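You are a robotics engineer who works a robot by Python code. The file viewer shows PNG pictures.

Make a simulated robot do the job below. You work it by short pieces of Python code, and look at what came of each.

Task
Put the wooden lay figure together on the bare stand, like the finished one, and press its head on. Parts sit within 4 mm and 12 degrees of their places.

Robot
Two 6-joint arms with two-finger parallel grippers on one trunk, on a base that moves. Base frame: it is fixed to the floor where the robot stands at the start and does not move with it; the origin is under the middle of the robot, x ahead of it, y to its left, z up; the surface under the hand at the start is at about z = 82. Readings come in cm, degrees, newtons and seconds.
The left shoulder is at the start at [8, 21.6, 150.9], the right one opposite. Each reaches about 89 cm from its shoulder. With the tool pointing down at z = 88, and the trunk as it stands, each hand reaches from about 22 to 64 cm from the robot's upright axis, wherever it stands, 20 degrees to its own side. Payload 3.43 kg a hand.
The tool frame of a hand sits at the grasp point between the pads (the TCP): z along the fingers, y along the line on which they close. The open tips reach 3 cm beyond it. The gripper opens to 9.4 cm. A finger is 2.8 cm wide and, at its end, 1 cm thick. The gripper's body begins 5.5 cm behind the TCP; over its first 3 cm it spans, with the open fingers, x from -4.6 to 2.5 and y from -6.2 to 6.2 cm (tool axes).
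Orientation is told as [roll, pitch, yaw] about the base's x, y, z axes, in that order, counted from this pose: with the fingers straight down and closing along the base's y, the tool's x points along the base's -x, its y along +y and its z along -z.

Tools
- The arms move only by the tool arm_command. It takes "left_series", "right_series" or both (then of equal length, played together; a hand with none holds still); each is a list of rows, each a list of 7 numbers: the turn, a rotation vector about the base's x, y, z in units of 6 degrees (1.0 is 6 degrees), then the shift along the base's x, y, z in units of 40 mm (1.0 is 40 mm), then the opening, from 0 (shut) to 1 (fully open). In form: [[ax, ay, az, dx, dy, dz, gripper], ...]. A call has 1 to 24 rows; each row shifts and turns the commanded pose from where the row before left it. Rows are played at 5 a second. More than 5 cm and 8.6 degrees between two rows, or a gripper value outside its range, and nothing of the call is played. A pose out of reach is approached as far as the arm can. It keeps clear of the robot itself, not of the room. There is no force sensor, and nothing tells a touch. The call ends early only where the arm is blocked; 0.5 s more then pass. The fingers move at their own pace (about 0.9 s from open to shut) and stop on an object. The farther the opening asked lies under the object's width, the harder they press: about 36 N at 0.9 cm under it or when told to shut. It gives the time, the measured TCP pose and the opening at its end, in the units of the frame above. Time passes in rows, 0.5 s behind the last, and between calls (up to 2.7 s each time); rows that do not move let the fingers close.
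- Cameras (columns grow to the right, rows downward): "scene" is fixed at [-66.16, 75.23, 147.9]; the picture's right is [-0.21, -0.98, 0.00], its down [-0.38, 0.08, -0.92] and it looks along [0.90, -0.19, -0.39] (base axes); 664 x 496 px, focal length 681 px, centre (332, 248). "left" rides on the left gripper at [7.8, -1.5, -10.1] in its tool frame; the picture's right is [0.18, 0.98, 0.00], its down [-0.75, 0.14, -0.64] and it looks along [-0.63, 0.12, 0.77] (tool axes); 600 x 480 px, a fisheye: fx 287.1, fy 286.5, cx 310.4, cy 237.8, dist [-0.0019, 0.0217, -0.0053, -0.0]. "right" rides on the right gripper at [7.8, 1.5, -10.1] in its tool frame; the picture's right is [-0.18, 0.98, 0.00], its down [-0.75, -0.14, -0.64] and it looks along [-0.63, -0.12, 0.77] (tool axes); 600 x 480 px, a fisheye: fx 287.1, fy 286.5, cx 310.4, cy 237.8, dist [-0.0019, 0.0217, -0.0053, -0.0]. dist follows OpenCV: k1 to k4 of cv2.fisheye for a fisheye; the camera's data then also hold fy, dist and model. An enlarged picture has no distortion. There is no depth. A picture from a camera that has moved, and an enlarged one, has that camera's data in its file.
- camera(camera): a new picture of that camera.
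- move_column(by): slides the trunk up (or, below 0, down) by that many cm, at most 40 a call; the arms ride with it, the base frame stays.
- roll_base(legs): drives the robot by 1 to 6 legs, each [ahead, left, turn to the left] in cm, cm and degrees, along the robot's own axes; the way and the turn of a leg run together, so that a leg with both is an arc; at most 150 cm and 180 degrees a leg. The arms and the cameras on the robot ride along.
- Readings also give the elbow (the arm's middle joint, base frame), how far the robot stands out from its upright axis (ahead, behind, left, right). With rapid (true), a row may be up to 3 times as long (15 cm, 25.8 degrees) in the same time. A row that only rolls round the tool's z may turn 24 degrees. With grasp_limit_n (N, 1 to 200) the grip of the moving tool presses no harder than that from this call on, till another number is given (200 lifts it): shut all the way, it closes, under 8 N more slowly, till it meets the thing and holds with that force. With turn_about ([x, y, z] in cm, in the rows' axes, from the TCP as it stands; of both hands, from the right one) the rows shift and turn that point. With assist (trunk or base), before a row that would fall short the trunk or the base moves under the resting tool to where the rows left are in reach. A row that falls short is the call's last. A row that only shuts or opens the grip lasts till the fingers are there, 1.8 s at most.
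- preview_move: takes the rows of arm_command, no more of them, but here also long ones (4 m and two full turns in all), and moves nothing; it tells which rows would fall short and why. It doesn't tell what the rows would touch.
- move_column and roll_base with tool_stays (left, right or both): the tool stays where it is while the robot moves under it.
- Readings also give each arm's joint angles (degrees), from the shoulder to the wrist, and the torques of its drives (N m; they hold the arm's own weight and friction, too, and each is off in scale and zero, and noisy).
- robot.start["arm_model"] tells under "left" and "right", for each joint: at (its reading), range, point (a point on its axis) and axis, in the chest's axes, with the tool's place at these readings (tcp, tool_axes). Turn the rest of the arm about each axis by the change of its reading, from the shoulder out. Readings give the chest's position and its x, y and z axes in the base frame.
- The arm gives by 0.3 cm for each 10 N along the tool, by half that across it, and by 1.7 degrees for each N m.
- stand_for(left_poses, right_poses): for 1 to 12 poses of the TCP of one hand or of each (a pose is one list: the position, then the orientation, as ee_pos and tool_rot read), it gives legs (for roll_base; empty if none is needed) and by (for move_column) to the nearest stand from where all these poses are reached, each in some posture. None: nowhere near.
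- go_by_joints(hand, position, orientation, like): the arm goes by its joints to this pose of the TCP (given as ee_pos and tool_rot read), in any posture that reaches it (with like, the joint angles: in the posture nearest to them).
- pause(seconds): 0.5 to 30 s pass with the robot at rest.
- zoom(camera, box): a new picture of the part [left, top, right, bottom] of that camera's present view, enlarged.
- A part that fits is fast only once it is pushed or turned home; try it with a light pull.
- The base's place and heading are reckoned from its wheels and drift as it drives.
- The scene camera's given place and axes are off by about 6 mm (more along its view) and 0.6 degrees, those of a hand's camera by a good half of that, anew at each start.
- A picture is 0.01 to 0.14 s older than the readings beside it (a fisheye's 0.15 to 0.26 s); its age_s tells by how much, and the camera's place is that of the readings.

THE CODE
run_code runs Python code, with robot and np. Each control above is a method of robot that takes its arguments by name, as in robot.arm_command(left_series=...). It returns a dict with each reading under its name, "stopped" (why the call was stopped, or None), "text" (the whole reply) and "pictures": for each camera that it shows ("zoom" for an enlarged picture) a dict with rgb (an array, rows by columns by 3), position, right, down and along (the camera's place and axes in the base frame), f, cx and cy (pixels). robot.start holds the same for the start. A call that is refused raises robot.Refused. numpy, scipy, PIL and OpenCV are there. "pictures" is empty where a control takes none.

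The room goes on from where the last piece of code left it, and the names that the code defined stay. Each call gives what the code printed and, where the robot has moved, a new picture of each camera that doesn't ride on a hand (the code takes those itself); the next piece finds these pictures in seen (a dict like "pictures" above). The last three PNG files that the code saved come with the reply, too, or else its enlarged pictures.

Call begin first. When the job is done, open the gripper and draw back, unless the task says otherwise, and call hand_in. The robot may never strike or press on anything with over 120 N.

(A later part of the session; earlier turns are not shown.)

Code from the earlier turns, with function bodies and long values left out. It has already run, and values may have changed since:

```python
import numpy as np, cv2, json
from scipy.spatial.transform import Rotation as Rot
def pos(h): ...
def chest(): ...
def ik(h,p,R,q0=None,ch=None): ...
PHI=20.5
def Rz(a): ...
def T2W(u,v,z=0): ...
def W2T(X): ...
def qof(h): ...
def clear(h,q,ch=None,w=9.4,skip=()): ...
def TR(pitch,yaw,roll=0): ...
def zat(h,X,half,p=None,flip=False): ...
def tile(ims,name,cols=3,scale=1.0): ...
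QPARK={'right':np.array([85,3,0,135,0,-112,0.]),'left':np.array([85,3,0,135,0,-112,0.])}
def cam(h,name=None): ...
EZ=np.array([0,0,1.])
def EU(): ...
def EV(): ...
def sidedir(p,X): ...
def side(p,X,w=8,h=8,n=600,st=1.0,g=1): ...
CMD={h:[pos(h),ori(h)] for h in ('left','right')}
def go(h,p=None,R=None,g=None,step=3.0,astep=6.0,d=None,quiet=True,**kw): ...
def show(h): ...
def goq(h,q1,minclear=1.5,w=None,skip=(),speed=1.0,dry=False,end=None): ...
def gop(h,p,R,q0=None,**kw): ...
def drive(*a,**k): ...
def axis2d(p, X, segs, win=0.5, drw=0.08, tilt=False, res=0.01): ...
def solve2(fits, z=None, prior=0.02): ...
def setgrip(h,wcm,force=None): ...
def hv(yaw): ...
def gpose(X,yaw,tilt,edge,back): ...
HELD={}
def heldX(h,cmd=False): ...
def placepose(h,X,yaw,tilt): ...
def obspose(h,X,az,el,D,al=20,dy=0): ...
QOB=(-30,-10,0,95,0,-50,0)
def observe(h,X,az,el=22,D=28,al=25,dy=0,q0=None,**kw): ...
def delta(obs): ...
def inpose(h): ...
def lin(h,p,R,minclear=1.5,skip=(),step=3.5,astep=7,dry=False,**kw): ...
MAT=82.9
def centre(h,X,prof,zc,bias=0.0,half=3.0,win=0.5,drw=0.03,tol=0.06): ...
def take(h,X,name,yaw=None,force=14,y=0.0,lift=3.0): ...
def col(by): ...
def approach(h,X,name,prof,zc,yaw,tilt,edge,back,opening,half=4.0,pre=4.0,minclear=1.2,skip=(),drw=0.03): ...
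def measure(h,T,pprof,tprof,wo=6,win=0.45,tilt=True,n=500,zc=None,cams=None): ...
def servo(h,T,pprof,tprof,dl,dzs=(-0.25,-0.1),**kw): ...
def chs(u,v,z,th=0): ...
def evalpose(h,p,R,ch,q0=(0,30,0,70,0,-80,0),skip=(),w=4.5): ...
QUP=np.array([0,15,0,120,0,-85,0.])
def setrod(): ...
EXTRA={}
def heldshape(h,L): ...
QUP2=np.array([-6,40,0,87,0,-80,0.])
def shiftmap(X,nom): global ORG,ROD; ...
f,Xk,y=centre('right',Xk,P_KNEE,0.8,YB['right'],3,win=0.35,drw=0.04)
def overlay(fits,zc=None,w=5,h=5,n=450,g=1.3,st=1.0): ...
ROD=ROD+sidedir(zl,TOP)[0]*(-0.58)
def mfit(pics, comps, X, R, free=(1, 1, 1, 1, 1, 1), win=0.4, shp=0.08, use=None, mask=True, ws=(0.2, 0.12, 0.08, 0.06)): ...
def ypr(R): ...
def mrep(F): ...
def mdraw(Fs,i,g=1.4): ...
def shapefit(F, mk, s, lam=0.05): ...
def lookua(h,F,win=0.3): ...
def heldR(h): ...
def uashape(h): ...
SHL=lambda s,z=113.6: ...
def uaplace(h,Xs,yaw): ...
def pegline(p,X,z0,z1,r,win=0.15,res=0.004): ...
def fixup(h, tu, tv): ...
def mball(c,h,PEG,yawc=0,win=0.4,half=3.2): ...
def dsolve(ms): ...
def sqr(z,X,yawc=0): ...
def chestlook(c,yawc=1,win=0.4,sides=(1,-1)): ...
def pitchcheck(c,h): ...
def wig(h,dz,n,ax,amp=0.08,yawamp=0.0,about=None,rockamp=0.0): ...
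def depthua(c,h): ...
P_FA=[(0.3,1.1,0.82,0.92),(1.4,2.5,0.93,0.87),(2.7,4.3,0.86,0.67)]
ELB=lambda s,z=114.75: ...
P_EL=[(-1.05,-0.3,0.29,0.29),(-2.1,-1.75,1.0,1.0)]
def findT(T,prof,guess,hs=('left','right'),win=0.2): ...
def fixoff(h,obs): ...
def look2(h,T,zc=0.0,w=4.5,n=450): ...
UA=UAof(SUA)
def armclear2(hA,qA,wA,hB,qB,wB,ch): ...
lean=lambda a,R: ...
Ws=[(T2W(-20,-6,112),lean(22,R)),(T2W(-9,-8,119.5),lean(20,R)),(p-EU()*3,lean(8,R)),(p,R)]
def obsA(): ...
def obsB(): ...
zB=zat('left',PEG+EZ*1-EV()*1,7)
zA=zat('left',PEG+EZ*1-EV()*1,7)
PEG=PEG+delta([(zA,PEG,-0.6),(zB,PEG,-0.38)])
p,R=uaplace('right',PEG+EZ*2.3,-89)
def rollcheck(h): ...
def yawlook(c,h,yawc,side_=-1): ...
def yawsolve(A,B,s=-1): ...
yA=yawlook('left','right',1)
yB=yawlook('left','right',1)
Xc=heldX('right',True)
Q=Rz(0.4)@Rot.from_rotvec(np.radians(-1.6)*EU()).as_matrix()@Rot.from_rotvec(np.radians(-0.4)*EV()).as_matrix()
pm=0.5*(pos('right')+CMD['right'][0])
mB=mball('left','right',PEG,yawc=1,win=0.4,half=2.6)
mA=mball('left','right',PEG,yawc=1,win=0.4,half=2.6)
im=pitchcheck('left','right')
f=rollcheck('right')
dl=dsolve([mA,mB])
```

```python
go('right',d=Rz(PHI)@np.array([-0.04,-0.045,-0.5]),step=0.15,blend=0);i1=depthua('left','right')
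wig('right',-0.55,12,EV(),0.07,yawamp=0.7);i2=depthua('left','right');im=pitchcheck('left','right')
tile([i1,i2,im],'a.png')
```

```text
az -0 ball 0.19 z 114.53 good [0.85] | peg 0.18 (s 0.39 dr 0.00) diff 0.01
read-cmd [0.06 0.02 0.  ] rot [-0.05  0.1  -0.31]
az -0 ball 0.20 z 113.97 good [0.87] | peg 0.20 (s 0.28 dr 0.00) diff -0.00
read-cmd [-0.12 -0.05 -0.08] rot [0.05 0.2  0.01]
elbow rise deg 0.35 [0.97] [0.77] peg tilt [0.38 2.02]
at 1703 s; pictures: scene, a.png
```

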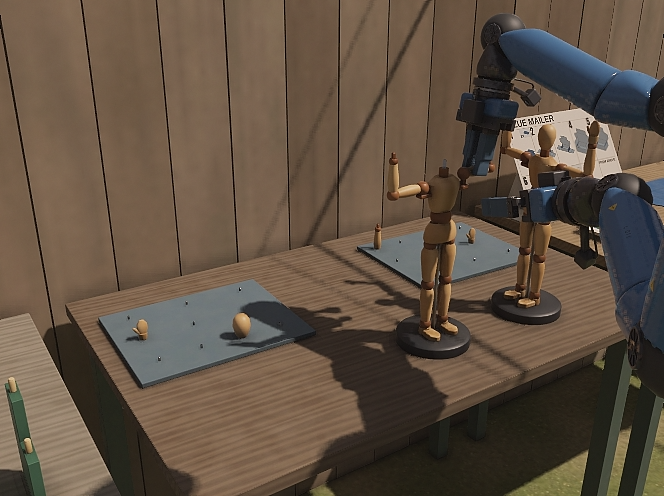

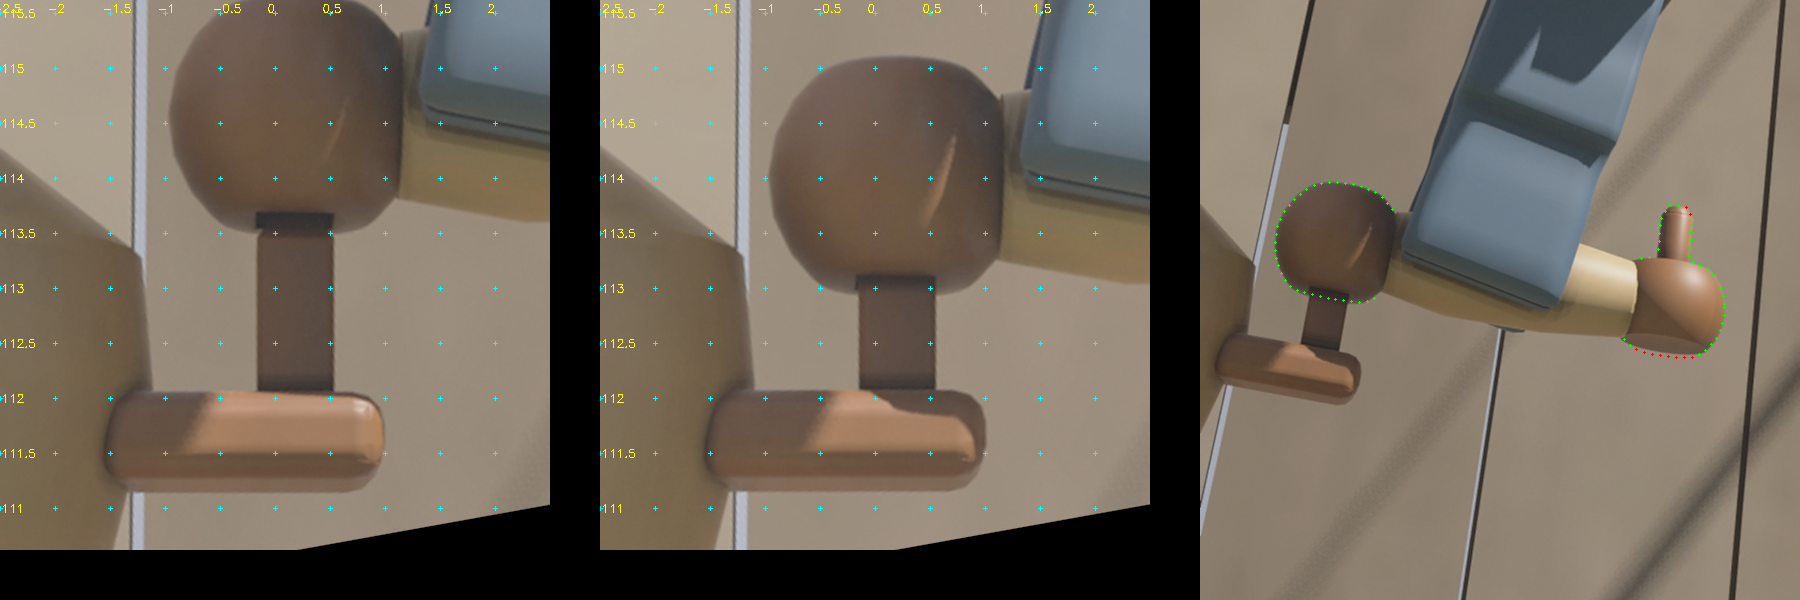

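```python
wig('right',-0.65,12,EV(),0.06,yawamp=0.5);i1=depthua('left','right')
wig('right',-0.47,8,EV(),0.06,yawamp=0.5);i2=depthua('left','right');im=pitchcheck('left','right')
tile([i1,i2,im],'a.png')
```

```text
az -0 ball 0.18 z 113.45 good [0.86] | peg 0.18 (s 0.08 dr 0.01) diff 0.00
read-cmd [-0.06 -0.13  0.2 ] rot [-0.15  0.3  -0.27]
az -0 ball 0.17 z 112.91 good [0.96] | peg 0.29 (s 0.05 dr -0.02) diff -0.12
read-cmd [-0.03 -0.09 -0.01] rot [ 0.26  0.01 -0.42]
elbow rise deg -0.04 [0.96] [0.78] peg tilt [1.24 1.4 ]
at 1708 s; pictures: scene, a.png
```

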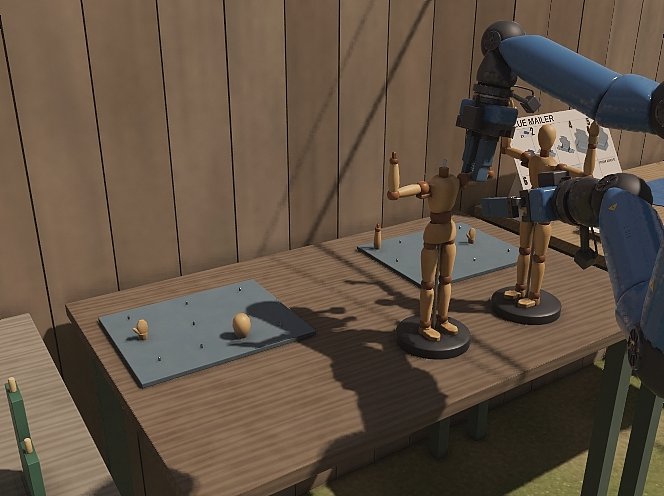

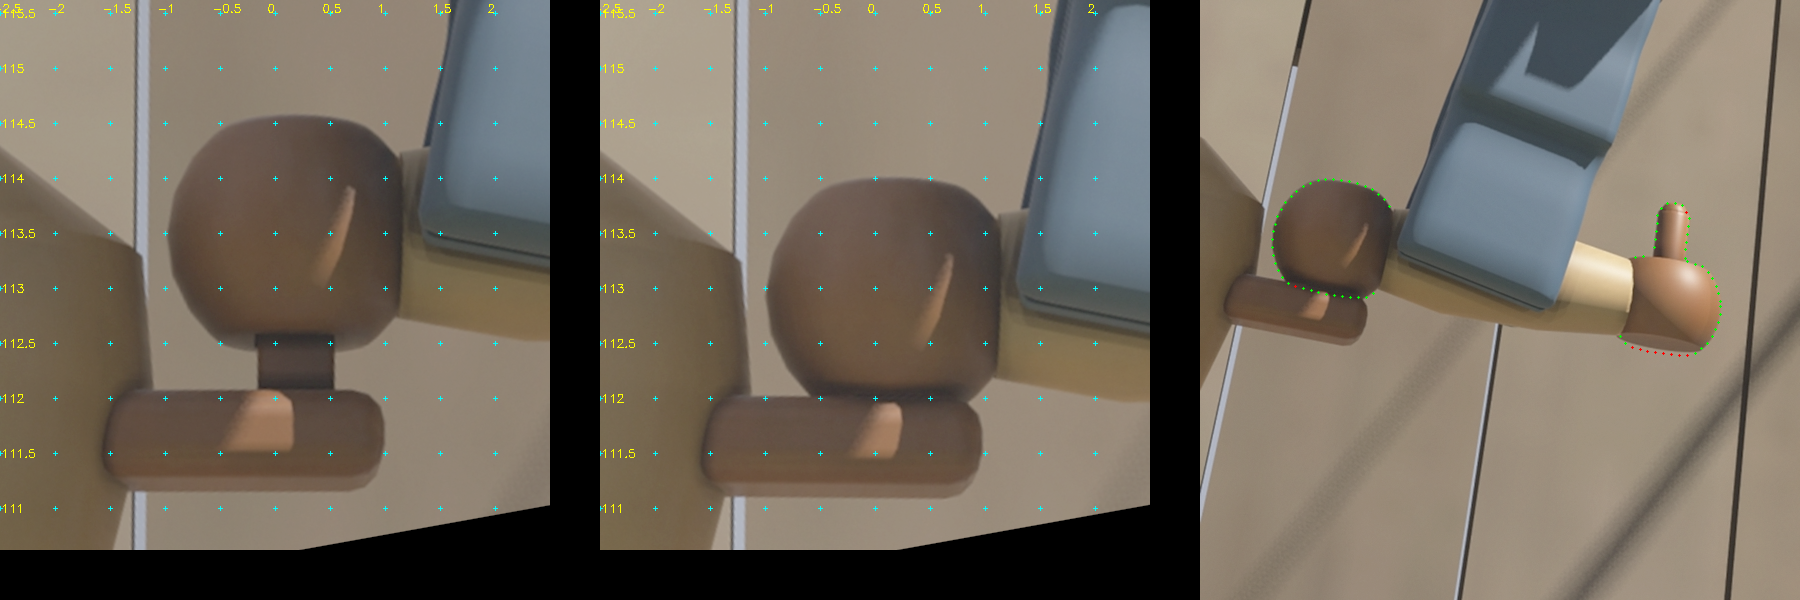

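```python
XR=heldX('right').copy();RR=heldR('right').copy()
setgrip('right',2.6,force=15);setgrip('right',4.5);HELD['right']=None
go('right',d=EZ*4.0,step=1.0)
EXTRA['uaR']=((0,-4.65,112.9),(0,-10.9,112.9),1.2);EXTRA['elR']=((0,-10.9,112.9),(0,-10.9,114.5),0.4);setrod()
z=zat('left',XR-EV()*3,5.2);Fo=mfit([z],UA,XR,RR,free=(0,0,0,0,1,0),shp=1,win=0.5);print(mrep(Fo))
tile([mdraw(Fo,0),side(z,XR-EV()*3,10,10,600,g=1.5)],'a.png')
R=CMD['right'][1].copy();p=CMD['right'][0].copy()
lin('left',T2W(-22,14,108),TR(55,-20))
for W in [(p-EU()*3+EZ*0.5,lean(10,R)),(T2W(-9,-7,119.5),lean(22,R)),(T2W(-20,-6,112),lean(22,R)),(T2W(-27,-8,105),TR(25,45))]:
    c,q=lin('right',*W,dry=True);print(c,q);lin('right',*W)
```

```text
X [ -0.14  -4.67 112.75] yaw/rise/roll [-88.6   -0.64   0.  ] good [0.71] sh [[-0.04, 0.16]]
(3.1, 'uaR/finger') [  -9.34   40.36    0.     83.55    9.34 -112.06  -78.58]
(3.5, 'uaR/finger') [ -12.14   25.82    0.    106.74    6.   -108.82  -78.19]
(3.9, 'figh1/cam') [ -17.68    5.11    0.    121.43    3.53 -102.53  -74.28]
(11.2, 'arm:body/body') [-12.42  -9.86   0.   123.71  13.16 -92.35 -29.51]
at 1724 s; pictures: scene, a.png
```

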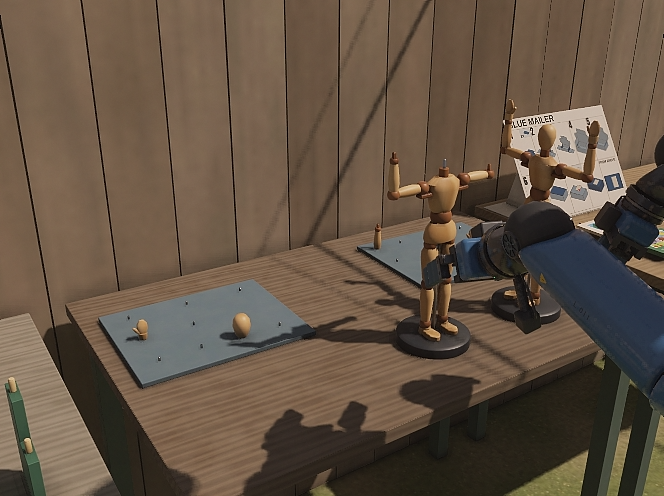

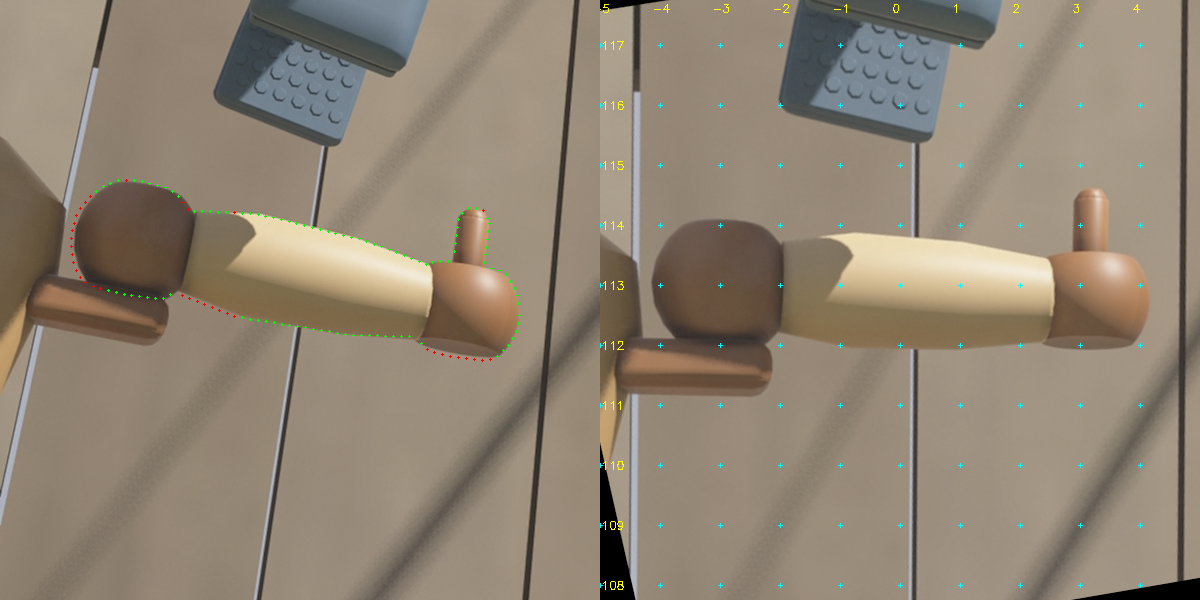

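```python
Xf=T2W(40.3,-14.9,MAT)
for st in ((-37,-25,122),(-37,-28,122),(-37,-31,122),(-36,-28,126),(-36,-31,120)):
    for yw in (20,25,30,35):
        p,R=gpose(Xf,yw,48,0.72,-0.72);print(st,yw,evalpose('right',p,R,chs(*st),q0=(-20,45,0,50,10,-70,0),skip=('fa1','table'),w=4))
print('place')
for st in ((-54,0,150.4),(-54,6,150.4),(-58,6,150.4)):
    for yw in (20,25,30,35):
        p,R=gpose(ELB(-1,113.5),yw,48,0.72,-0.72);q,e=ik('right',p,R,(-10,0,0,130,10,-90,0),chs(*st))
        po,Ro=obspose('left',ELB(-1),-48,-8,28,27);qo,eo=ik('left',po,Ro,(-5,5,0,99,53,-51,-54),chs(*st))
        print(st,yw,np.round(q),round(e,2),clear('right',q,chs(*st),w=4,skip=('elR','uaR')),'| obs',np.round(qo),clear('left',qo,chs(*st)),armclear2('left',qo,9.4,'right',q,2,chs(*st)))
```

```text
(-37, -25, 122) 20 ([-26, 43, 0, 57, -5, -52, 7], (-0.2, 'figleg1/elbow'))
(-37, -25, 122) 25 ([-24, 43, 0, 57, 1, -52, -1], (0.7, 'figleg1/elbow'))
(-37, -25, 122) 30 ([-23, 44, 0, 56, 7, -52, -9], (1.5, 'figleg1/elbow'))
(-37, -25, 122) 35 ([-22, 44, 0, 55, 12, -53, -17], (2.4, 'figleg1/elbow'))
(-37, -28, 122) 20 ([-28, 47, 0, 50, -8, -50, 11], (0.7, 'figleg1/elbow'))
(-37, -28, 122) 25 ([-27, 46, 0, 51, -2, -49, 3], (1.6, 'figleg1/elbow'))
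(-37, -28, 122) 30 ([-26, 46, 0, 51, 4, -49, -6], (2.6, 'figleg1/elbow'))
(-37, -28, 122) 35 ([-24, 47, 0, 50, 10, -50, -14], (3.5, 'figleg1/elbow'))
(-37, -31, 122) 20 ([-31, 51, 0, 42, -11, -46, 15], (1.6, 'figleg1/elbow'))
(-37, -31, 122) 25 ([-29, 50, 0, 43, -5, -46, 6], (2.5, 'figleg1/elbow'))
(-37, -31, 122) 30 ([-28, 50, 0, 44, 2, -46, -3], (3.5, 'figleg1/elbow'))
(-37, -31, 122) 35 ([-27, 51, 0, 43, 8, -46, -11], (4.4, 'figleg1/elbow'))
(-36, -28, 126) 20 ([-29, 45, 0, 47, -9, -44, 13], (0.9, 'figleg1/elbow'))
(-36, -28, 126) 25 ([-27, 44, 0, 48, -3, -44, 4], (1.8, 'figleg1/elbow'))
(-36, -28, 126) 30 ([-26, 44, 0, 47, 4, -44, -6], (2.7, 'figleg1/elbow'))
(-36, -28, 126) 35 ([-25, 45, 0, 46, 11, -44, -15], (3.6, 'figtr1/elbow'))
(-36, -31, 120) 20 ([-31, 48, 0, 51, -11, -52, 14], (1.8, 'figleg1/elbow'))
(-36, -31, 120) 25 ([-30, 48, 0, 52, -5, -52, 6], (2.7, 'figleg1/elbow'))
(-36, -31, 120) 30 ([-29, 48, 0, 52, 1, -52, -2], (3.7, 'figleg1/elbow'))
(-36, -31, 120) 35 ([-27, 48, 0, 51, 7, -52, -10], (4.6, 'figleg1/elbow'))
place
(-54, 0, 150.4) 20 [-10.  -1.   0. 129.   8. -81.  -8.] 0.0 (2.9, 'brk/finger') | obs [-13. -17.   0. 126.  44. -51. -44.] (2.0, 'chestB/finger') (6.0, 'finger/body')
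(-54, 0, 150.4) 25 [ -7.  -1.   0. 128.  14. -82. -14.] 0.0 (2.2, 'figh1/wrist') | obs [-13. -17.   0. 126.  44. -51. -44.] (2.0, 'chestB/finger') (6.4, 'finger/body')
(-54, 0, 150.4) 30 [ -4.   0.   0. 128.  19. -83. -20.] 0.0 (1.5, 'figh1/cam') | obs [-13. -17.   0. 126.  44. -51. -44.] (2.0, 'chestB/finger') (7.0, 'finger/body')
(-54, 0, 150.4) 35 [ -2.   1.   0. 126.  24. -85. -26.] 0.0 (0.3, 'figh1/cam') | obs [-13. -17.   0. 126.  44. -51. -44.] (2.0, 'chestB/finger') (7.5, 'finger/body')
(-54, 6, 150.4) 20 [  2.  -2.   0. 130.  16. -82. -17.] 0.0 (2.9, 'brk/finger') | obs [-26. -14.   0. 124.  30. -44. -30.] (2.0, 'chestB/finger') (6.0, 'finger/body')
(-54, 6, 150.4) 25 [  4.  -1.   0. 129.  21. -84. -23.] 0.0 (2.2, 'figh1/wrist') | obs [-26. -14.   0. 124.  30. -44. -30.] (2.0, 'chestB/finger') (6.4, 'finger/body')
(-54, 6, 150.4) 30 [  7.   0.   0. 127.  26. -86. -28.] 0.0 (1.5, 'figh1/cam') | obs [-26. -14.   0. 124.  30. -44. -30.] (2.0, 'chestB/finger') (7.0, 'finger/body')
(-54, 6, 150.4) 35 [  9.   2.   0. 126.  31. -89. -33.] 0.0 (0.3, 'figh1/cam') | obs [-26. -14.   0. 124.  30. -44. -30.] (2.0, 'chestB/finger') (7.5, 'finger/body')
(-58, 6, 150.4) 20 [  2.   4.   0. 123.  16. -82. -17.] 0.0 (2.9, 'brk/finger') | obs [-23.  -8.   0. 119.  34. -47. -34.] (2.0, 'chestB/finger') (6.0, 'finger/body')
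(-58, 6, 150.4) 25 [  4.   5.   0. 122.  21. -83. -23.] 0.0 (2.2, 'figh1/wrist') | obs [-23.  -8.   0. 119.  34. -47. -34.] (2.0, 'chestB/finger') (6.4, 'finger/body')
(-58, 6, 150.4) 30 [  6.   6.   0. 120.  26. -85. -28.] 0.0 (1.5, 'figh1/cam') | obs [-23.  -8.   0. 119.  34. -47. -34.] (2.0, 'chestB/finger') (7.0, 'finger/body')
(-58, 6, 150.4) 35 [  8.   8.   0. 119.  30. -87. -33.] 0.0 (0.3, 'figh1/cam') | obs [-23.  -8.   0. 119.  34. -47. -34.] (2.0, 'chestB/finger') (7.5, 'finger/body')
at 1724 s; pictures: none, as the robot has not moved
```

```python
def tomat2b(u,v,zc):
    lin('right',*inpose('right'))
    goq('left',[40,3,0,128,0,-105,0])
    drive(-63,W2T(chest()[0])[1]);drive(-63,v)
    goq('left',QPARK['left'])
    goq('right',[0,-10,0,125,0,-85,0]);goq('right',QUP)
    drive(u,v);goq('right',QUP2);col(zc-chest()[0][2])
lin('left',T2W(-26,22,105),TR(35,-25))
tomat2b(-36.5,-31,123)
Xf=T2W(40.3,-14.9,MAT);fs=[]
for yw,D in ((60,11),(25,8)):
    R=TR(48,yw);p=Xf+EZ*5-R[:,2]*D;print(lin('right',p,R,dry=True));lin('right',p,R)
    z=zat('right',Xf+EZ*3.3,4.5);fs.append(axis2d(z,Xf,P_FA,win=1.5,drw=0.04))
    fs[-1]['top']=zat('right',Xf+fs[-1]['e']*fs[-1]['dc']+EZ*5.8,1.6)
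    if yw==60: print(fs[-1]['dc'])
Xf=solve2(fs);print(W2T(Xf),[(f['dc'],f['dr'],f['s']) for f in fs],[np.degrees(np.arctan2(f['d'][1],f['d'][0]))-PHI for f in fs])
tile([side(f['p'],Xf+EZ*3.3,8,8,500,g=1.4,st=0.5) for f in fs]+[side(f['top'],Xf+EZ*5.8,2.5,2.5,500,g=1.6,st=0.5) for f in fs],'a.png',cols=2)
```

```text
drive [[5.4, -0.0, 0.0]] (17.5, 'figh1/body')
base at [-62.62   1.38 150.42] 20.3776629060016
drive [[-0.0, -32.5, 0.0]] (16.4, 'figarms/body')
base at [-63.16 -30.53 150.46] 20.457464144905252
drive [[26.6, -0.1, 0.0]] (11.5, 'poster/finger')
base at [-36.73 -30.79 150.41] 20.671390391088153
chest z 123.12
((6.8, 'fa1/finger'), array([-16.45,  46.92,   0.  ,  63.99,  31.97, -74.59, -41.72]))
0.2000000000000015
((2.5, 'figleg1/elbow'), array([-29.48,  41.35,   0.  ,  70.88,  -3.83, -64.38,   4.78]))
[ 39.79 -16.01  82.9 ] [(0.2000000000000015, 0.010000000000000009, 0.16160355726018122), (0.8500000000000023, 6.938893903907228e-18, 0.1645280232900007)] [np.float64(55.754867787098604), np.float64(21.085337105707538)]
at 1759 s; pictures: scene, a.png
```

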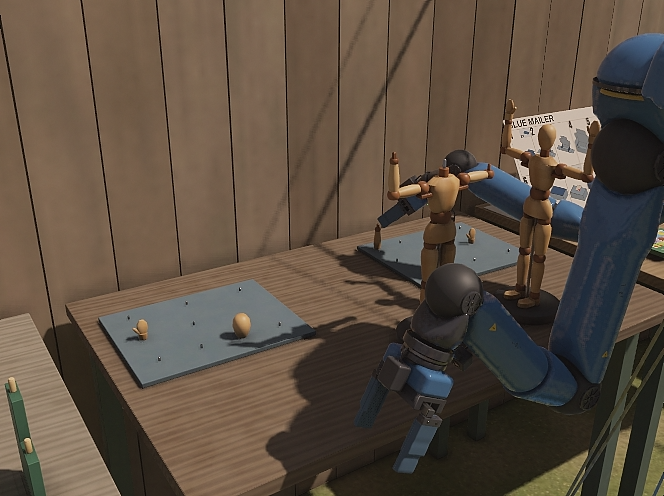

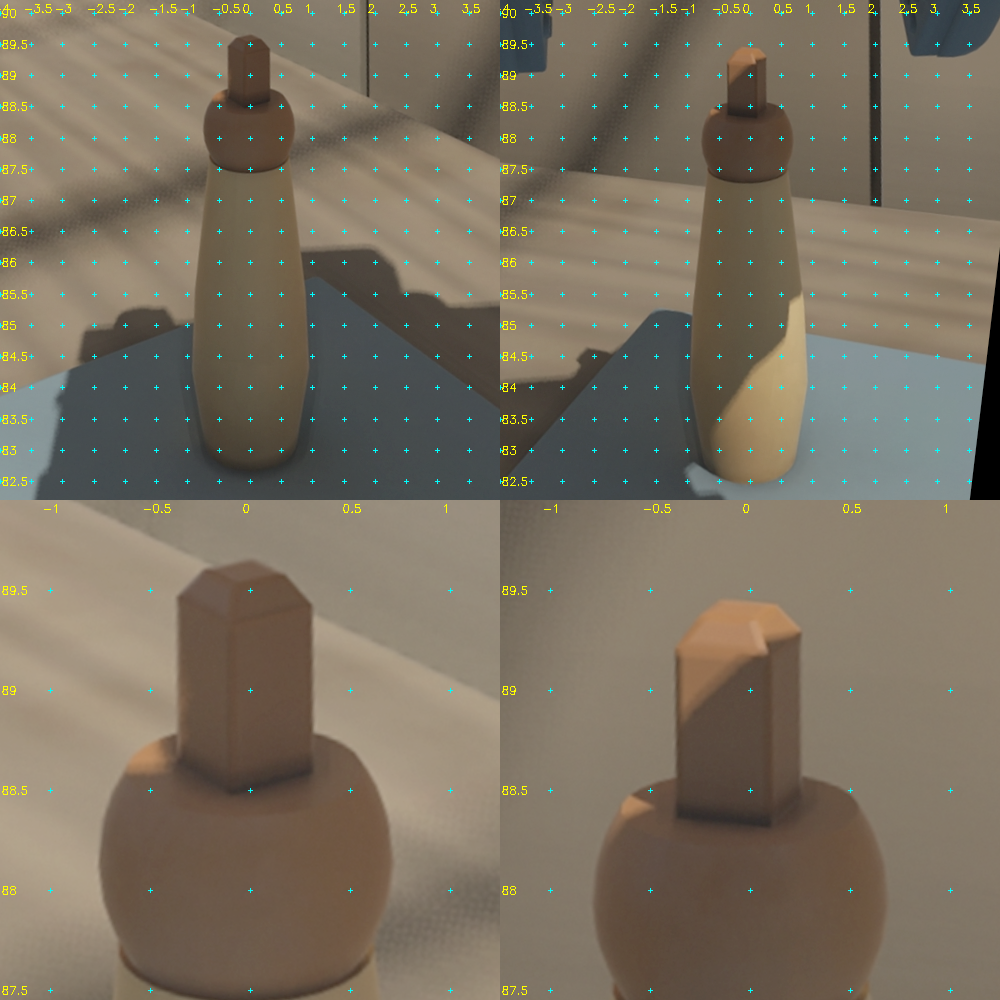

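```python
shiftmap(Xf,(40.3,-14.9))
print(clear('right',qof('right')))
Xf,f=approach('right',Xf,'fa1',P_FA,2.2,26,48,0.72,-0.68,4.2,half=3.5,pre=4.0,minclear=0.8)
tile([overlay([f],MAT+2.5,7,7,600,g=1.6,st=0.5)],'a.png');show('right')
```

```text
map shifted [-0.51 -1.11  0.  ]
(1.7, 'figleg1/elbow')
y -0.103 s 0.2 dr -0.01
y 0.302 s 0.19 dr -0.01
y -0.095 s 0.19 dr 0.0
y -0.114 s 0.18 dr -0.01
z error -0.07
right T [ 38.75 -15.53  86.31] rpy [-0.1, -47.9, 26.2] w 4.23 j [-28.2, 47.0, 0.0, 47.8, -2.2, -46.9, 2.9]
at 1767 s; pictures: scene, a.png
```

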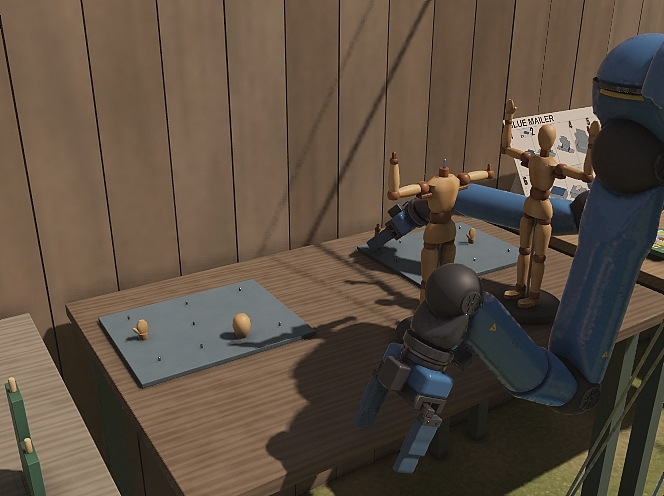

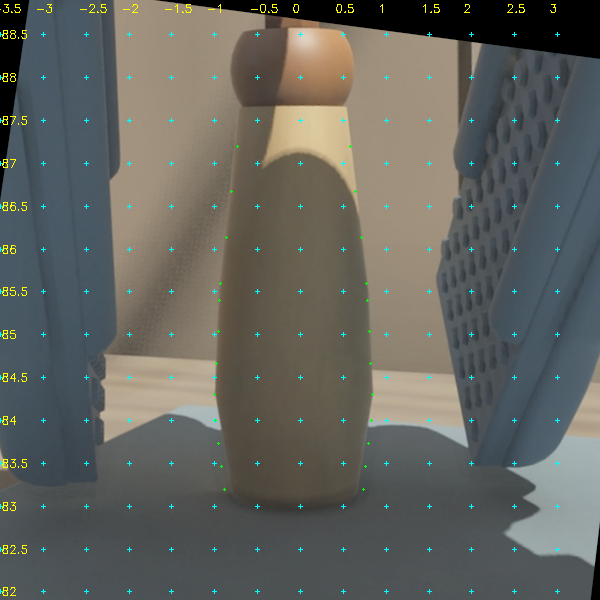

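```python
for k in range(3):
    go('right',d=CMD['right'][1][:,1]*(-0.05 if k==0 else y*0.4),blend=0)
    f,Xf,y=centre('right',Xf,P_FA,2.2,0,3.5,win=0.35);print(y)
    if abs(y)<0.09: break
take('right',Xf,'fa1',yaw=0,force=18,lift=4)
heldshape('right',[(0.9,1.0),(3,0.9),(5.6,0.8)])
X=heldX('right');z=zat('right',X+EZ*3.2,4);f=axis2d(z,X,[(0.3,1.1,0.80,0.92),(5.7,6.3,0.29,0.29)],win=0.4,drw=0.03,tilt=True);print(f['dc'],f['s'],np.degrees(f['t']))
tile([overlay([f],X[2]+3.2,8,8,600,g=1.6,st=0.5)],'a.png')
print(lin('right',T2W(36,-32,94),TR(45,26),dry=True));lin('right',T2W(36,-32,94),TR(45,26),minclear=1.0)
```

```text
-0.015162844057402204
width 1.78
width 1.78 off [ 1.71 -0.01  3.36]
0.05000000000000038 0.16450346157981183 -3.25
((3.4, 'figleg1/elbow'), array([-13.8 ,  34.97,   0.  ,  85.62,   8.72, -76.38, -10.63]))
at 1776 s; pictures: scene, a.png
```

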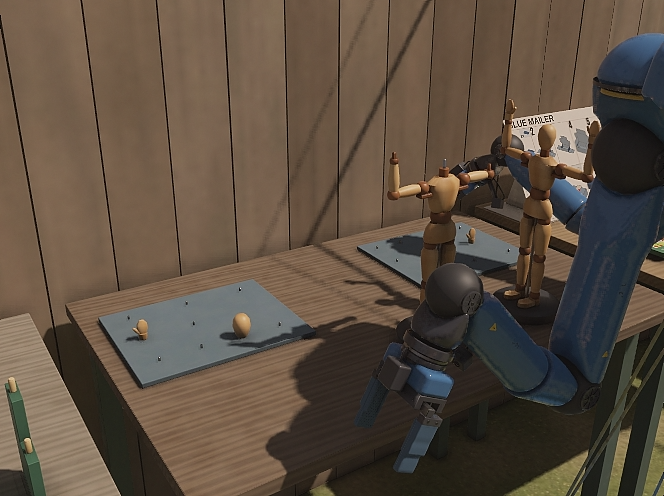

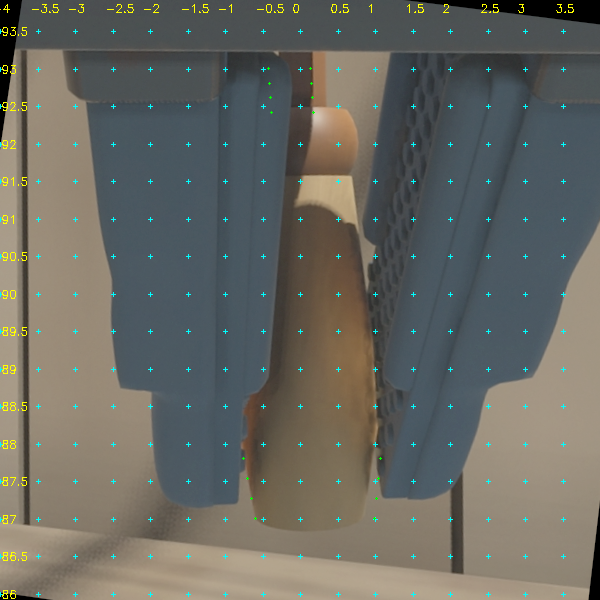

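```python
def frommat2b(tilt,yaw,u,v):
    col(150.6-chest()[0][2])
    goq('right',QUP2);goq('right',QUP)
    drive(-64,W2T(chest()[0])[1])
    goq('right',[0,-10,0,125,0,-85,0]);lin('right',inpose('right')[0]+EZ*3,TR(tilt,yaw))
    drive(-64,v);drive(u,v)
    goq('left',[30,0,0,125,0,-100,0])
frommat2b(45,26,-57,3)
gop('left',T2W(-20,20,105),TR(45,-25),QOB)
T=ELB(-1,114.65)
observe('left',T+EZ*1.2,-48,-6,29,27,q0=(-18,-10,0,120,40,-50,-40))
lin('right',T2W(-14,-11,114),TR(48,15))
p,R=placepose('right',T+EZ*2.2-hv(15)*3.0,20,48);print(lin('right',p,R,dry=True));lin('right',p,R)
tile([side(zat('left',T,5),T,8,8,600,g=1.4),side(zat('right',T,5),T,8,8,600,g=1.4)],'a.png')
```

```text
chest z 150.39
drive [[-27.6, 0.1, 0.0]] (12.0, 'poster/finger')
base at [-63.59 -29.57 150.41] 20.782045705987983
drive [[-0.4, 32.7, 0.0]] (19.7, 'figh1/finger')
base at [-63.91   1.83 150.38] 20.49904585566426
drive [[6.8, 0.9, 0.0]] (15.0, 'figh1/finger')
base at [-56.95   3.08 150.35] 20.45009354658572
((1.3, 'figh1/body'), array([ -2.48,   2.61,   0.  , 132.12,  12.97, -88.13, -12.39]))
Traceback (most recent call last):
  File "code218", line 13, in <module>
    p,R=placepose('right',T+EZ*2.2-hv(15)*3.0,20,48);print(lin('right',p,R,dry=True));lin('right',p,R)
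                                                                                      ~~~^^^^^^^^^^^^^
  File "code65", line 14, in lin
    if c[0]<minclear: raise RuntimeError('too close %s'%(c,))
                      ^^^^^^^^^^^^^^^^^^^^^^^^^^^^^^^^^^^^^^^
RuntimeError: too close (1.3, 'figh1/body')
at 1809 s; pictures: scene
```

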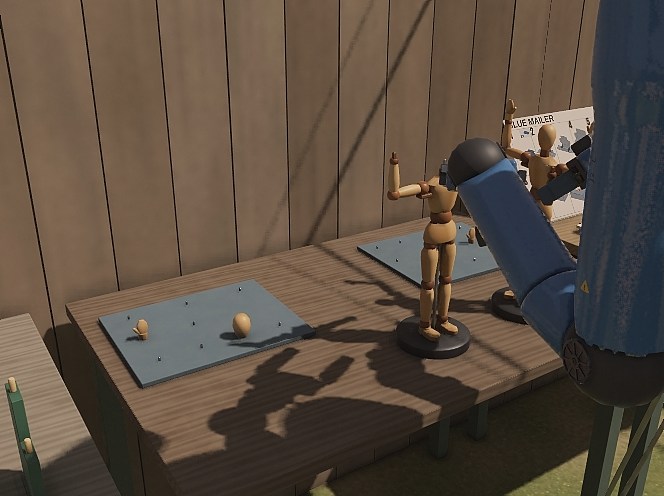

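```python
zl=zat('left',T,5);zr=zat('right',T,5)
FH=T2W(-12.3,-23,119)
zfl=zat('left',FH,7);sc=robot.camera(camera='scene')['pictures']['scene']
tile([side(zl,T,8,8,500,g=1.4),side(zr,T,8,8,500,g=1.4),side(zfl,FH,12,12,500,g=1.4)],'a.png')
tile([cam('left'),cam('right')],'b.png')
```

```text
at 1809 s; pictures: a.png, b.png
```

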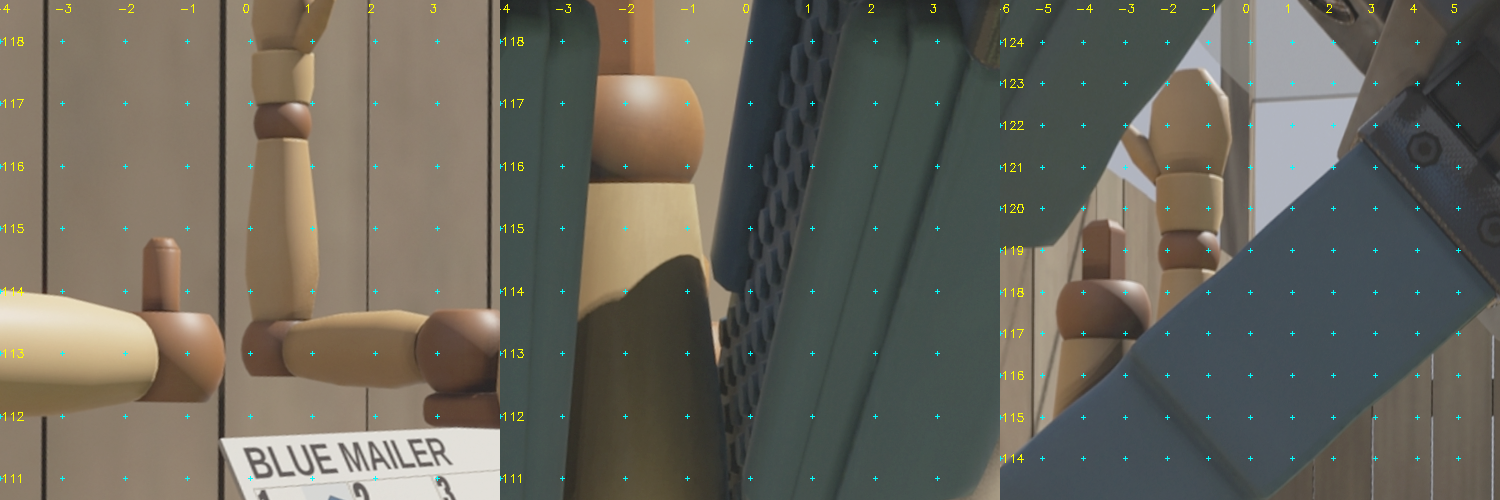

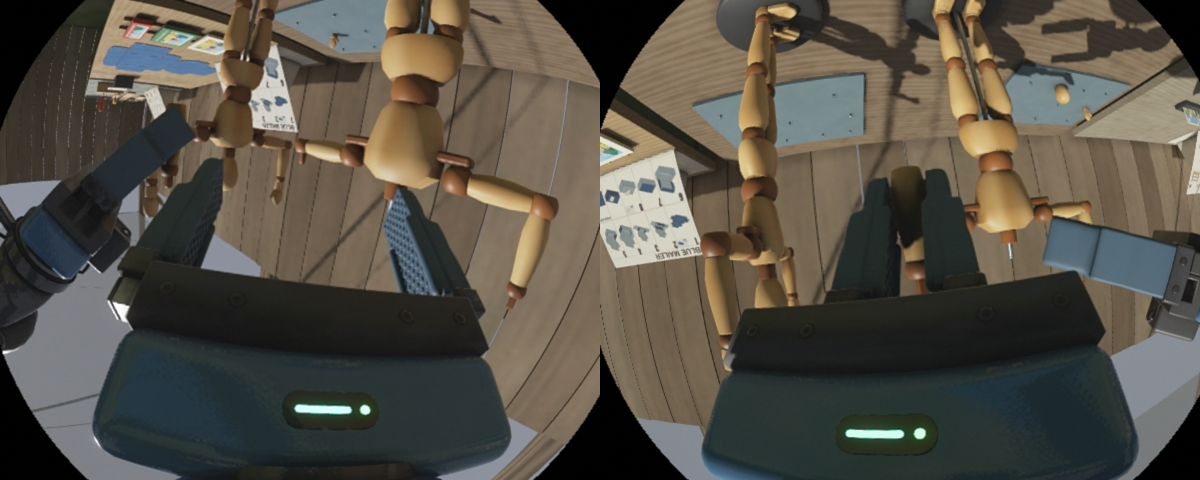

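```python
TOP=ROD*[1,1,0]+EZ*117.15
zr=zat('right',TOP-EZ*1.5,4);fr_=axis2d(zr,TOP,[(-2.4,-1.55,0.83,0.83),(-1.1,-0.3,0.29,0.29)],win=1.8,drw=0.04);print(fr_['dc'],fr_['s'])
d=delta([(zl,T,-1.42),(zr,TOP,fr_['dc'])]);print(Rz(-PHI)@d)
T=T+d;T[2]=114.7;shiftmap(T,(-0.4,-10.82))
im0=overlay([fr_],115.5,7,7,500,g=1.4)
p,R=placepose('right',T+EZ*2.0-EU()*3.0+EV()*1,5,48)
lin('right',T2W(-13,-8,115),TR(48,5));print(lin('right',p,R,dry=True));lin('right',p,R)
p,R=placepose('right',T+EZ*1.6,26.5,48);print(lin('right',p,R,dry=True,skip=('elR',)));lin('right',p,R,skip=('elR',),minclear=1.2,blend=0)
X=heldX('right')
tile([side(zat('left',X+EZ*2.0,5.4),X+EZ*2.0,7,10,800,g=1.5,st=0.5),side(zat('right',X+EZ*2.0,5.4),X+EZ*2.0,7,10,800,g=1.5,st=0.5),im0],'a.png');print(W2T(X),W2T(T))
```

```text
-0.4999999999999989 0.21284246524734096
[0.97 1.04 0.  ]
map shifted [0.97 1.04 0.  ]
((1.6, 'arm:body/finger'), array([-15.34,   3.76,   0.  , 130.32,  -7.64, -86.58,   7.39]))
((2.1, 'uaR/held'), array([ -2.48,   8.47,   0.  , 123.62,  17.66, -86.85, -17.64]))
[ -0.51 -10.91 116.4 ] [ -0.4  -10.82 114.7 ]
at 1815 s; pictures: scene, a.png
```

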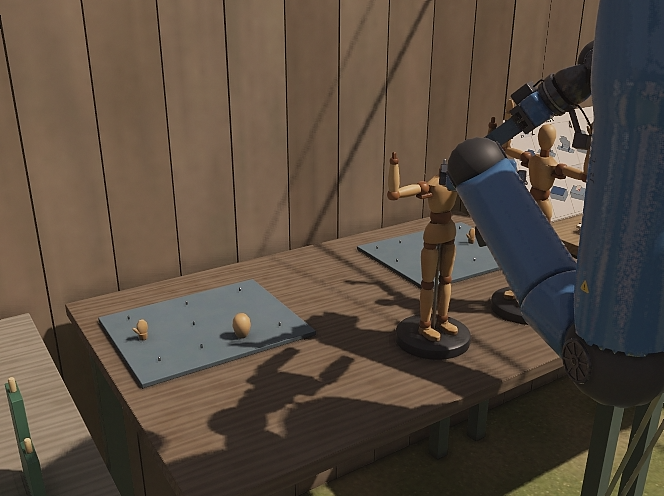

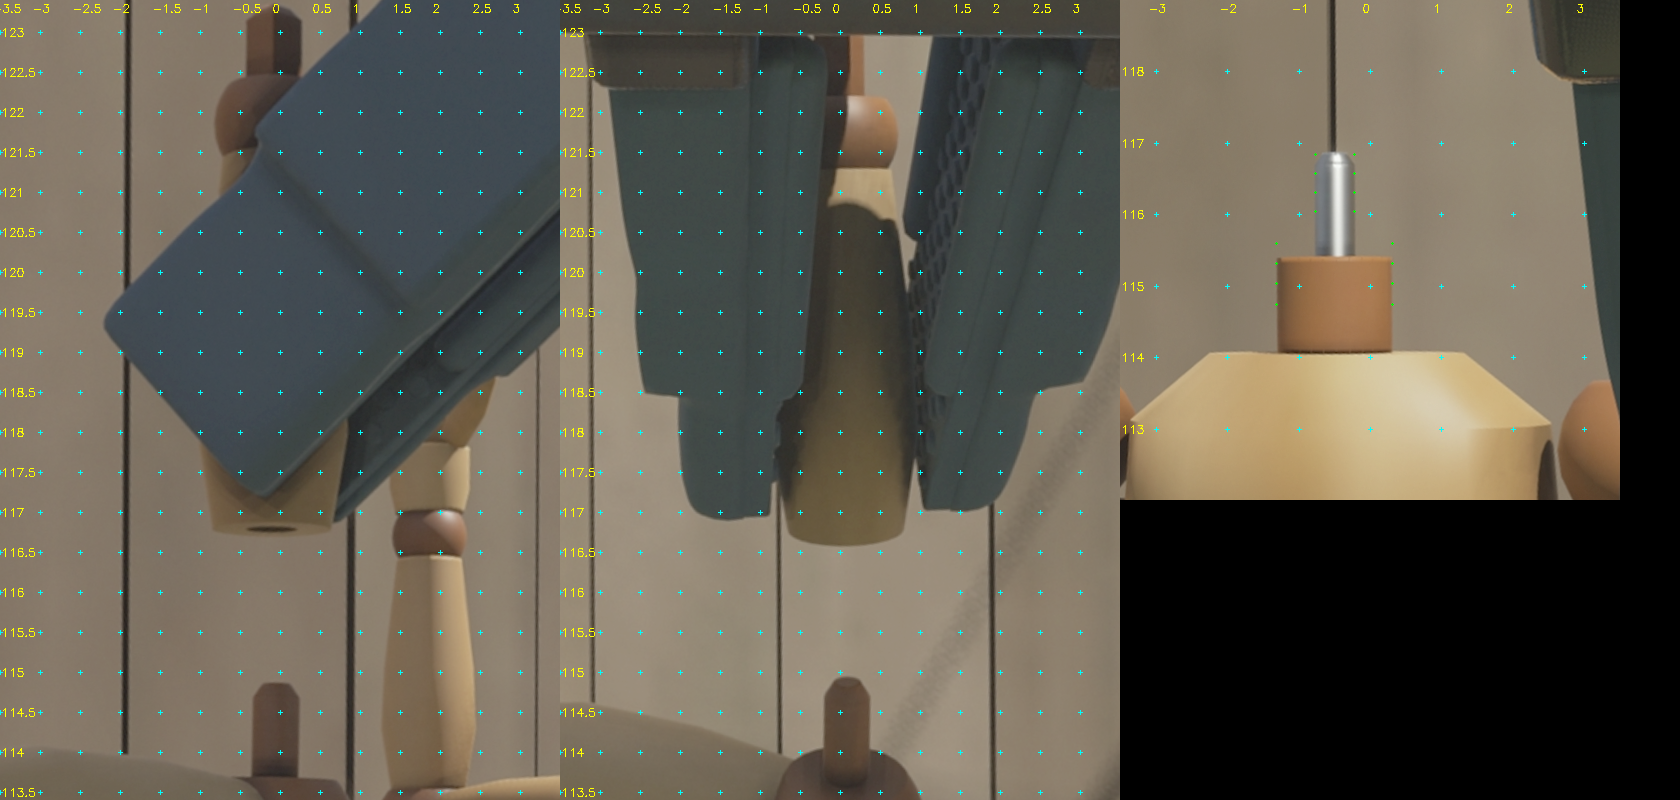

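```python
zl=zat('left',X,3);zr=zat('right',X,3)
fixoff('right',[(zl,X,-0.10),(zr,X,0.07)]);HELD['right']['off']=HELD['right']['off']+CMD['right'][1].T@EZ*0.35
T=X+delta([(zl,X,-0.05),(zr,X,0.09)]);T[2]=114.85
e=sidedir(zr,X)[0];Q=Rot.from_rotvec(np.cross(EZ,e)*np.radians(1.3)).as_matrix();Xc=heldX('right',True)
go('right',Xc+Q@(CMD['right'][0]-Xc)-EZ*0.9,Q@CMD['right'][1],step=0.4,blend=0)
PFB=[(0.1,0.7,0.76,0.86)]
dl,Xt,fp=measure('right',T,PFB,P_EL,wo=4.5,win=0.18,tilt=False)
p,Xt,sp=servo('right',T,PFB,P_EL,dl,dzs=(-0.3,-0.2),wo=4.5,win=0.18,tilt=False);print(sp)
```

```text
left part -0.12 (s 0.23 dr -0.02 tilt 0.0) peg -0.01 (s 0.25)
right part -0.15 (s 0.26 dr -0.02 tilt 0.0) peg -0.18 (s 0.22)
delta uv [0.13 0.02] read-cmd [ 0.   -0.05 -0.08] gap 0.82
left part 0.03 (s 0.20 dr -0.02 tilt 0.0) peg -0.01 (s 0.25)
right part 0.03 (s 0.26 dr -0.02 tilt 0.0) peg -0.10 (s 0.31)
delta uv [ 0.05 -0.11] read-cmd [-0.06 -0.11 -0.03] gap 0.57
left part 0.05 (s 0.27 dr 0.00 tilt 0.0) peg -0.01 (s 0.24)
right part -0.14 (s 0.25 dr 0.00 tilt 0.0) peg -0.18 (s 0.30)
delta uv [-0.03 -0.05] read-cmd [ 0.11 -0.07  0.06] gap 0.46
ideal [[-1.72, -11.56], [-1.83, -11.56], [-1.66, -11.58]]
0.17004390730043184
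at 1818 s; pictures: scene, a.png
```

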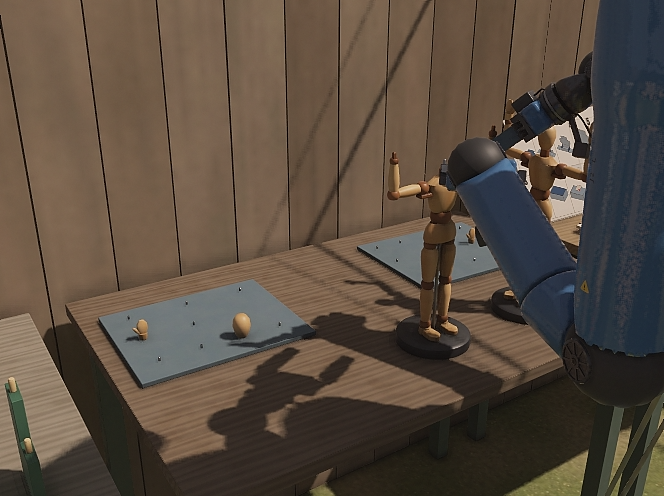

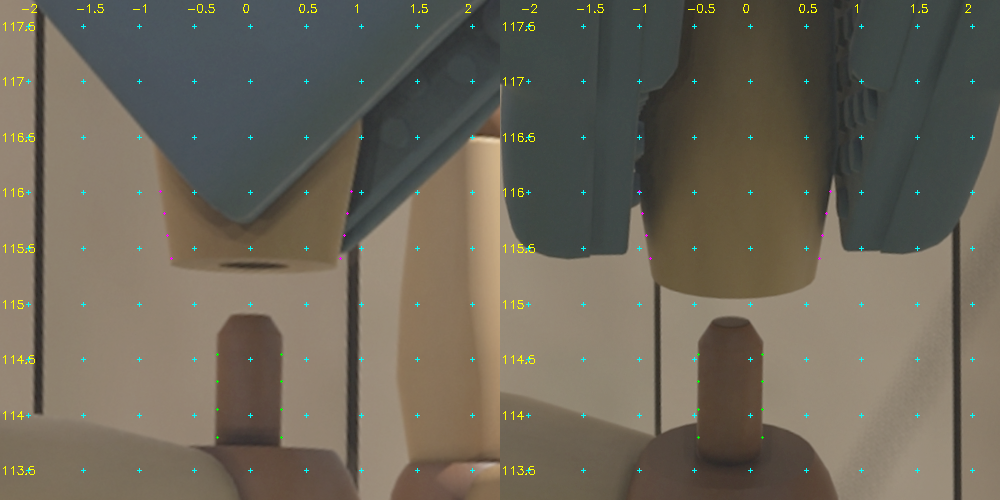

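```python
go('right',d=-dl*0.9-EZ*0.5,step=0.12,blend=0);i1=look2('right',T,-0.7)
wig('right',-0.35,8,EV(),0.06);i2=look2('right',T,-0.7)
tile(i1+i2,'a.png',cols=2)
```

```text
held [ -0.56 -11.07 114.76] read-cmd [ 0.   -0.16  0.01]
held [ -0.59 -11.   114.63] read-cmd [-0.03 -0.08  0.23]
at 1822 s; pictures: scene, a.png
```

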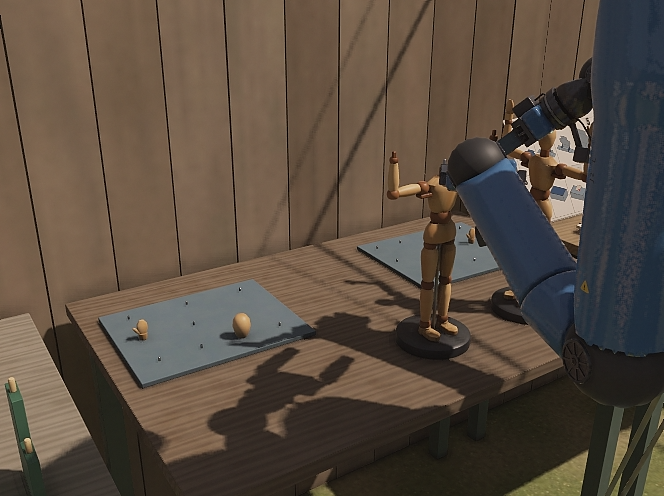

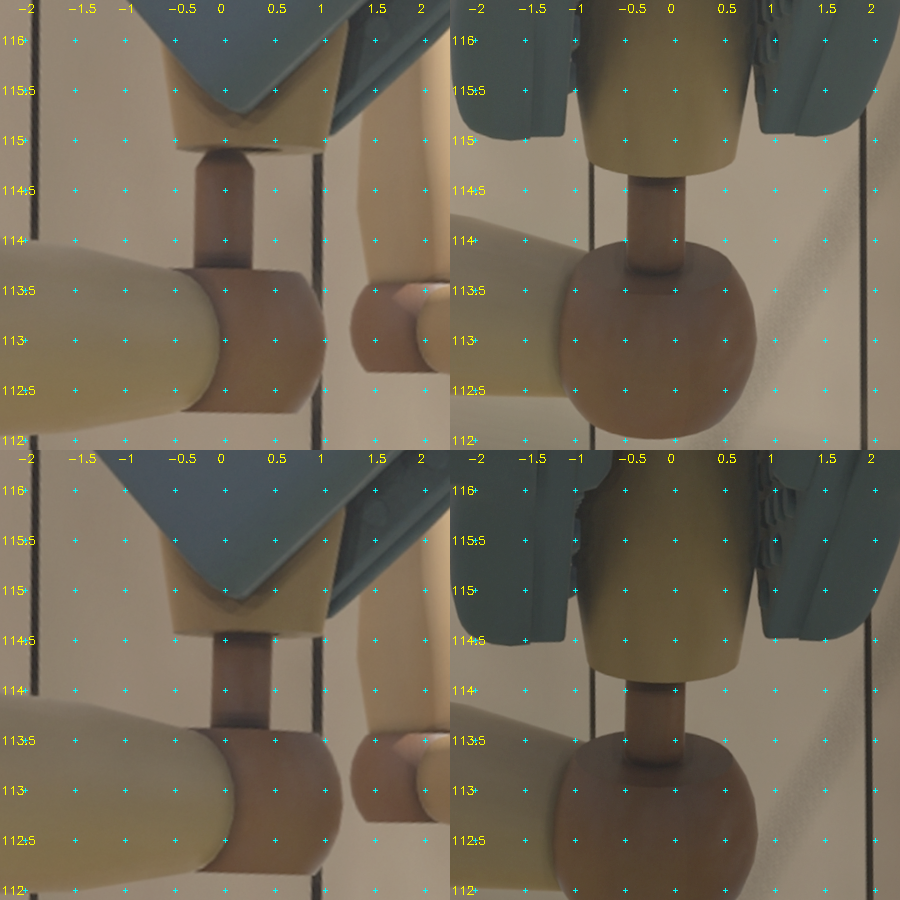

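```python
eo=sidedir(zl,T)[0]
go('right',d=-eo*0.12,step=0.05,blend=0)
wig('right',-0.15,8,EV(),0.07);i2=look2('right',T,-0.7)
tile(i2,'a.png',cols=2)
```

```text
held [ -0.41 -10.85 114.34] read-cmd [ 0.06 -0.02  0.09]
at 1826 s; pictures: scene, a.png
```

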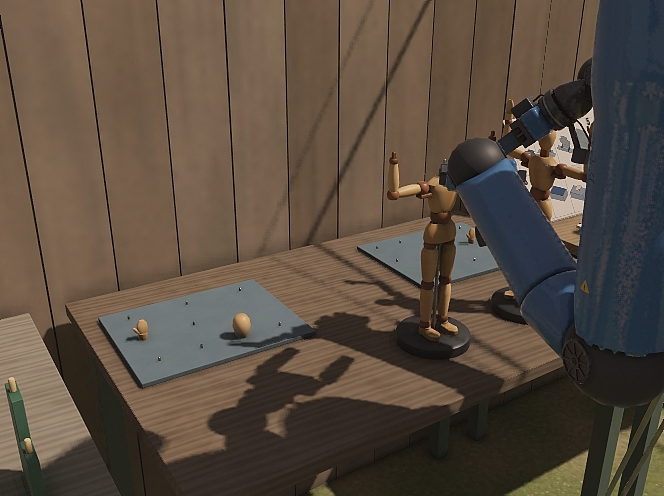

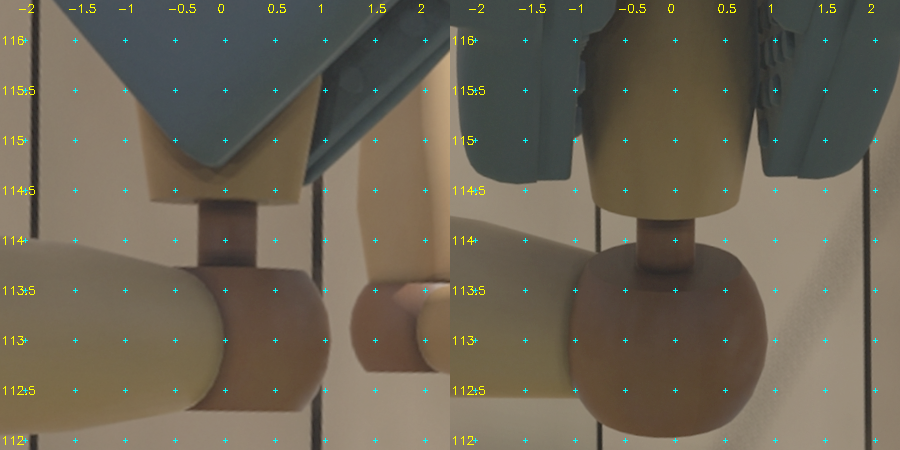

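```python
wig('right',-0.35,12,EV(),0.06);i1=look2('right',T,-0.7)
wig('right',-0.28,12,EV(),0.06);i2=look2('right',T,-0.7)
tile(i1+i2,'a.png',cols=2)
```

```text
held [ -0.58 -10.97 114.04] read-cmd [-0.11 -0.13  0.14]
held [ -0.45 -10.88 113.63] read-cmd [ 0.02 -0.04  0.01]
at 1833 s; pictures: scene, a.png
```

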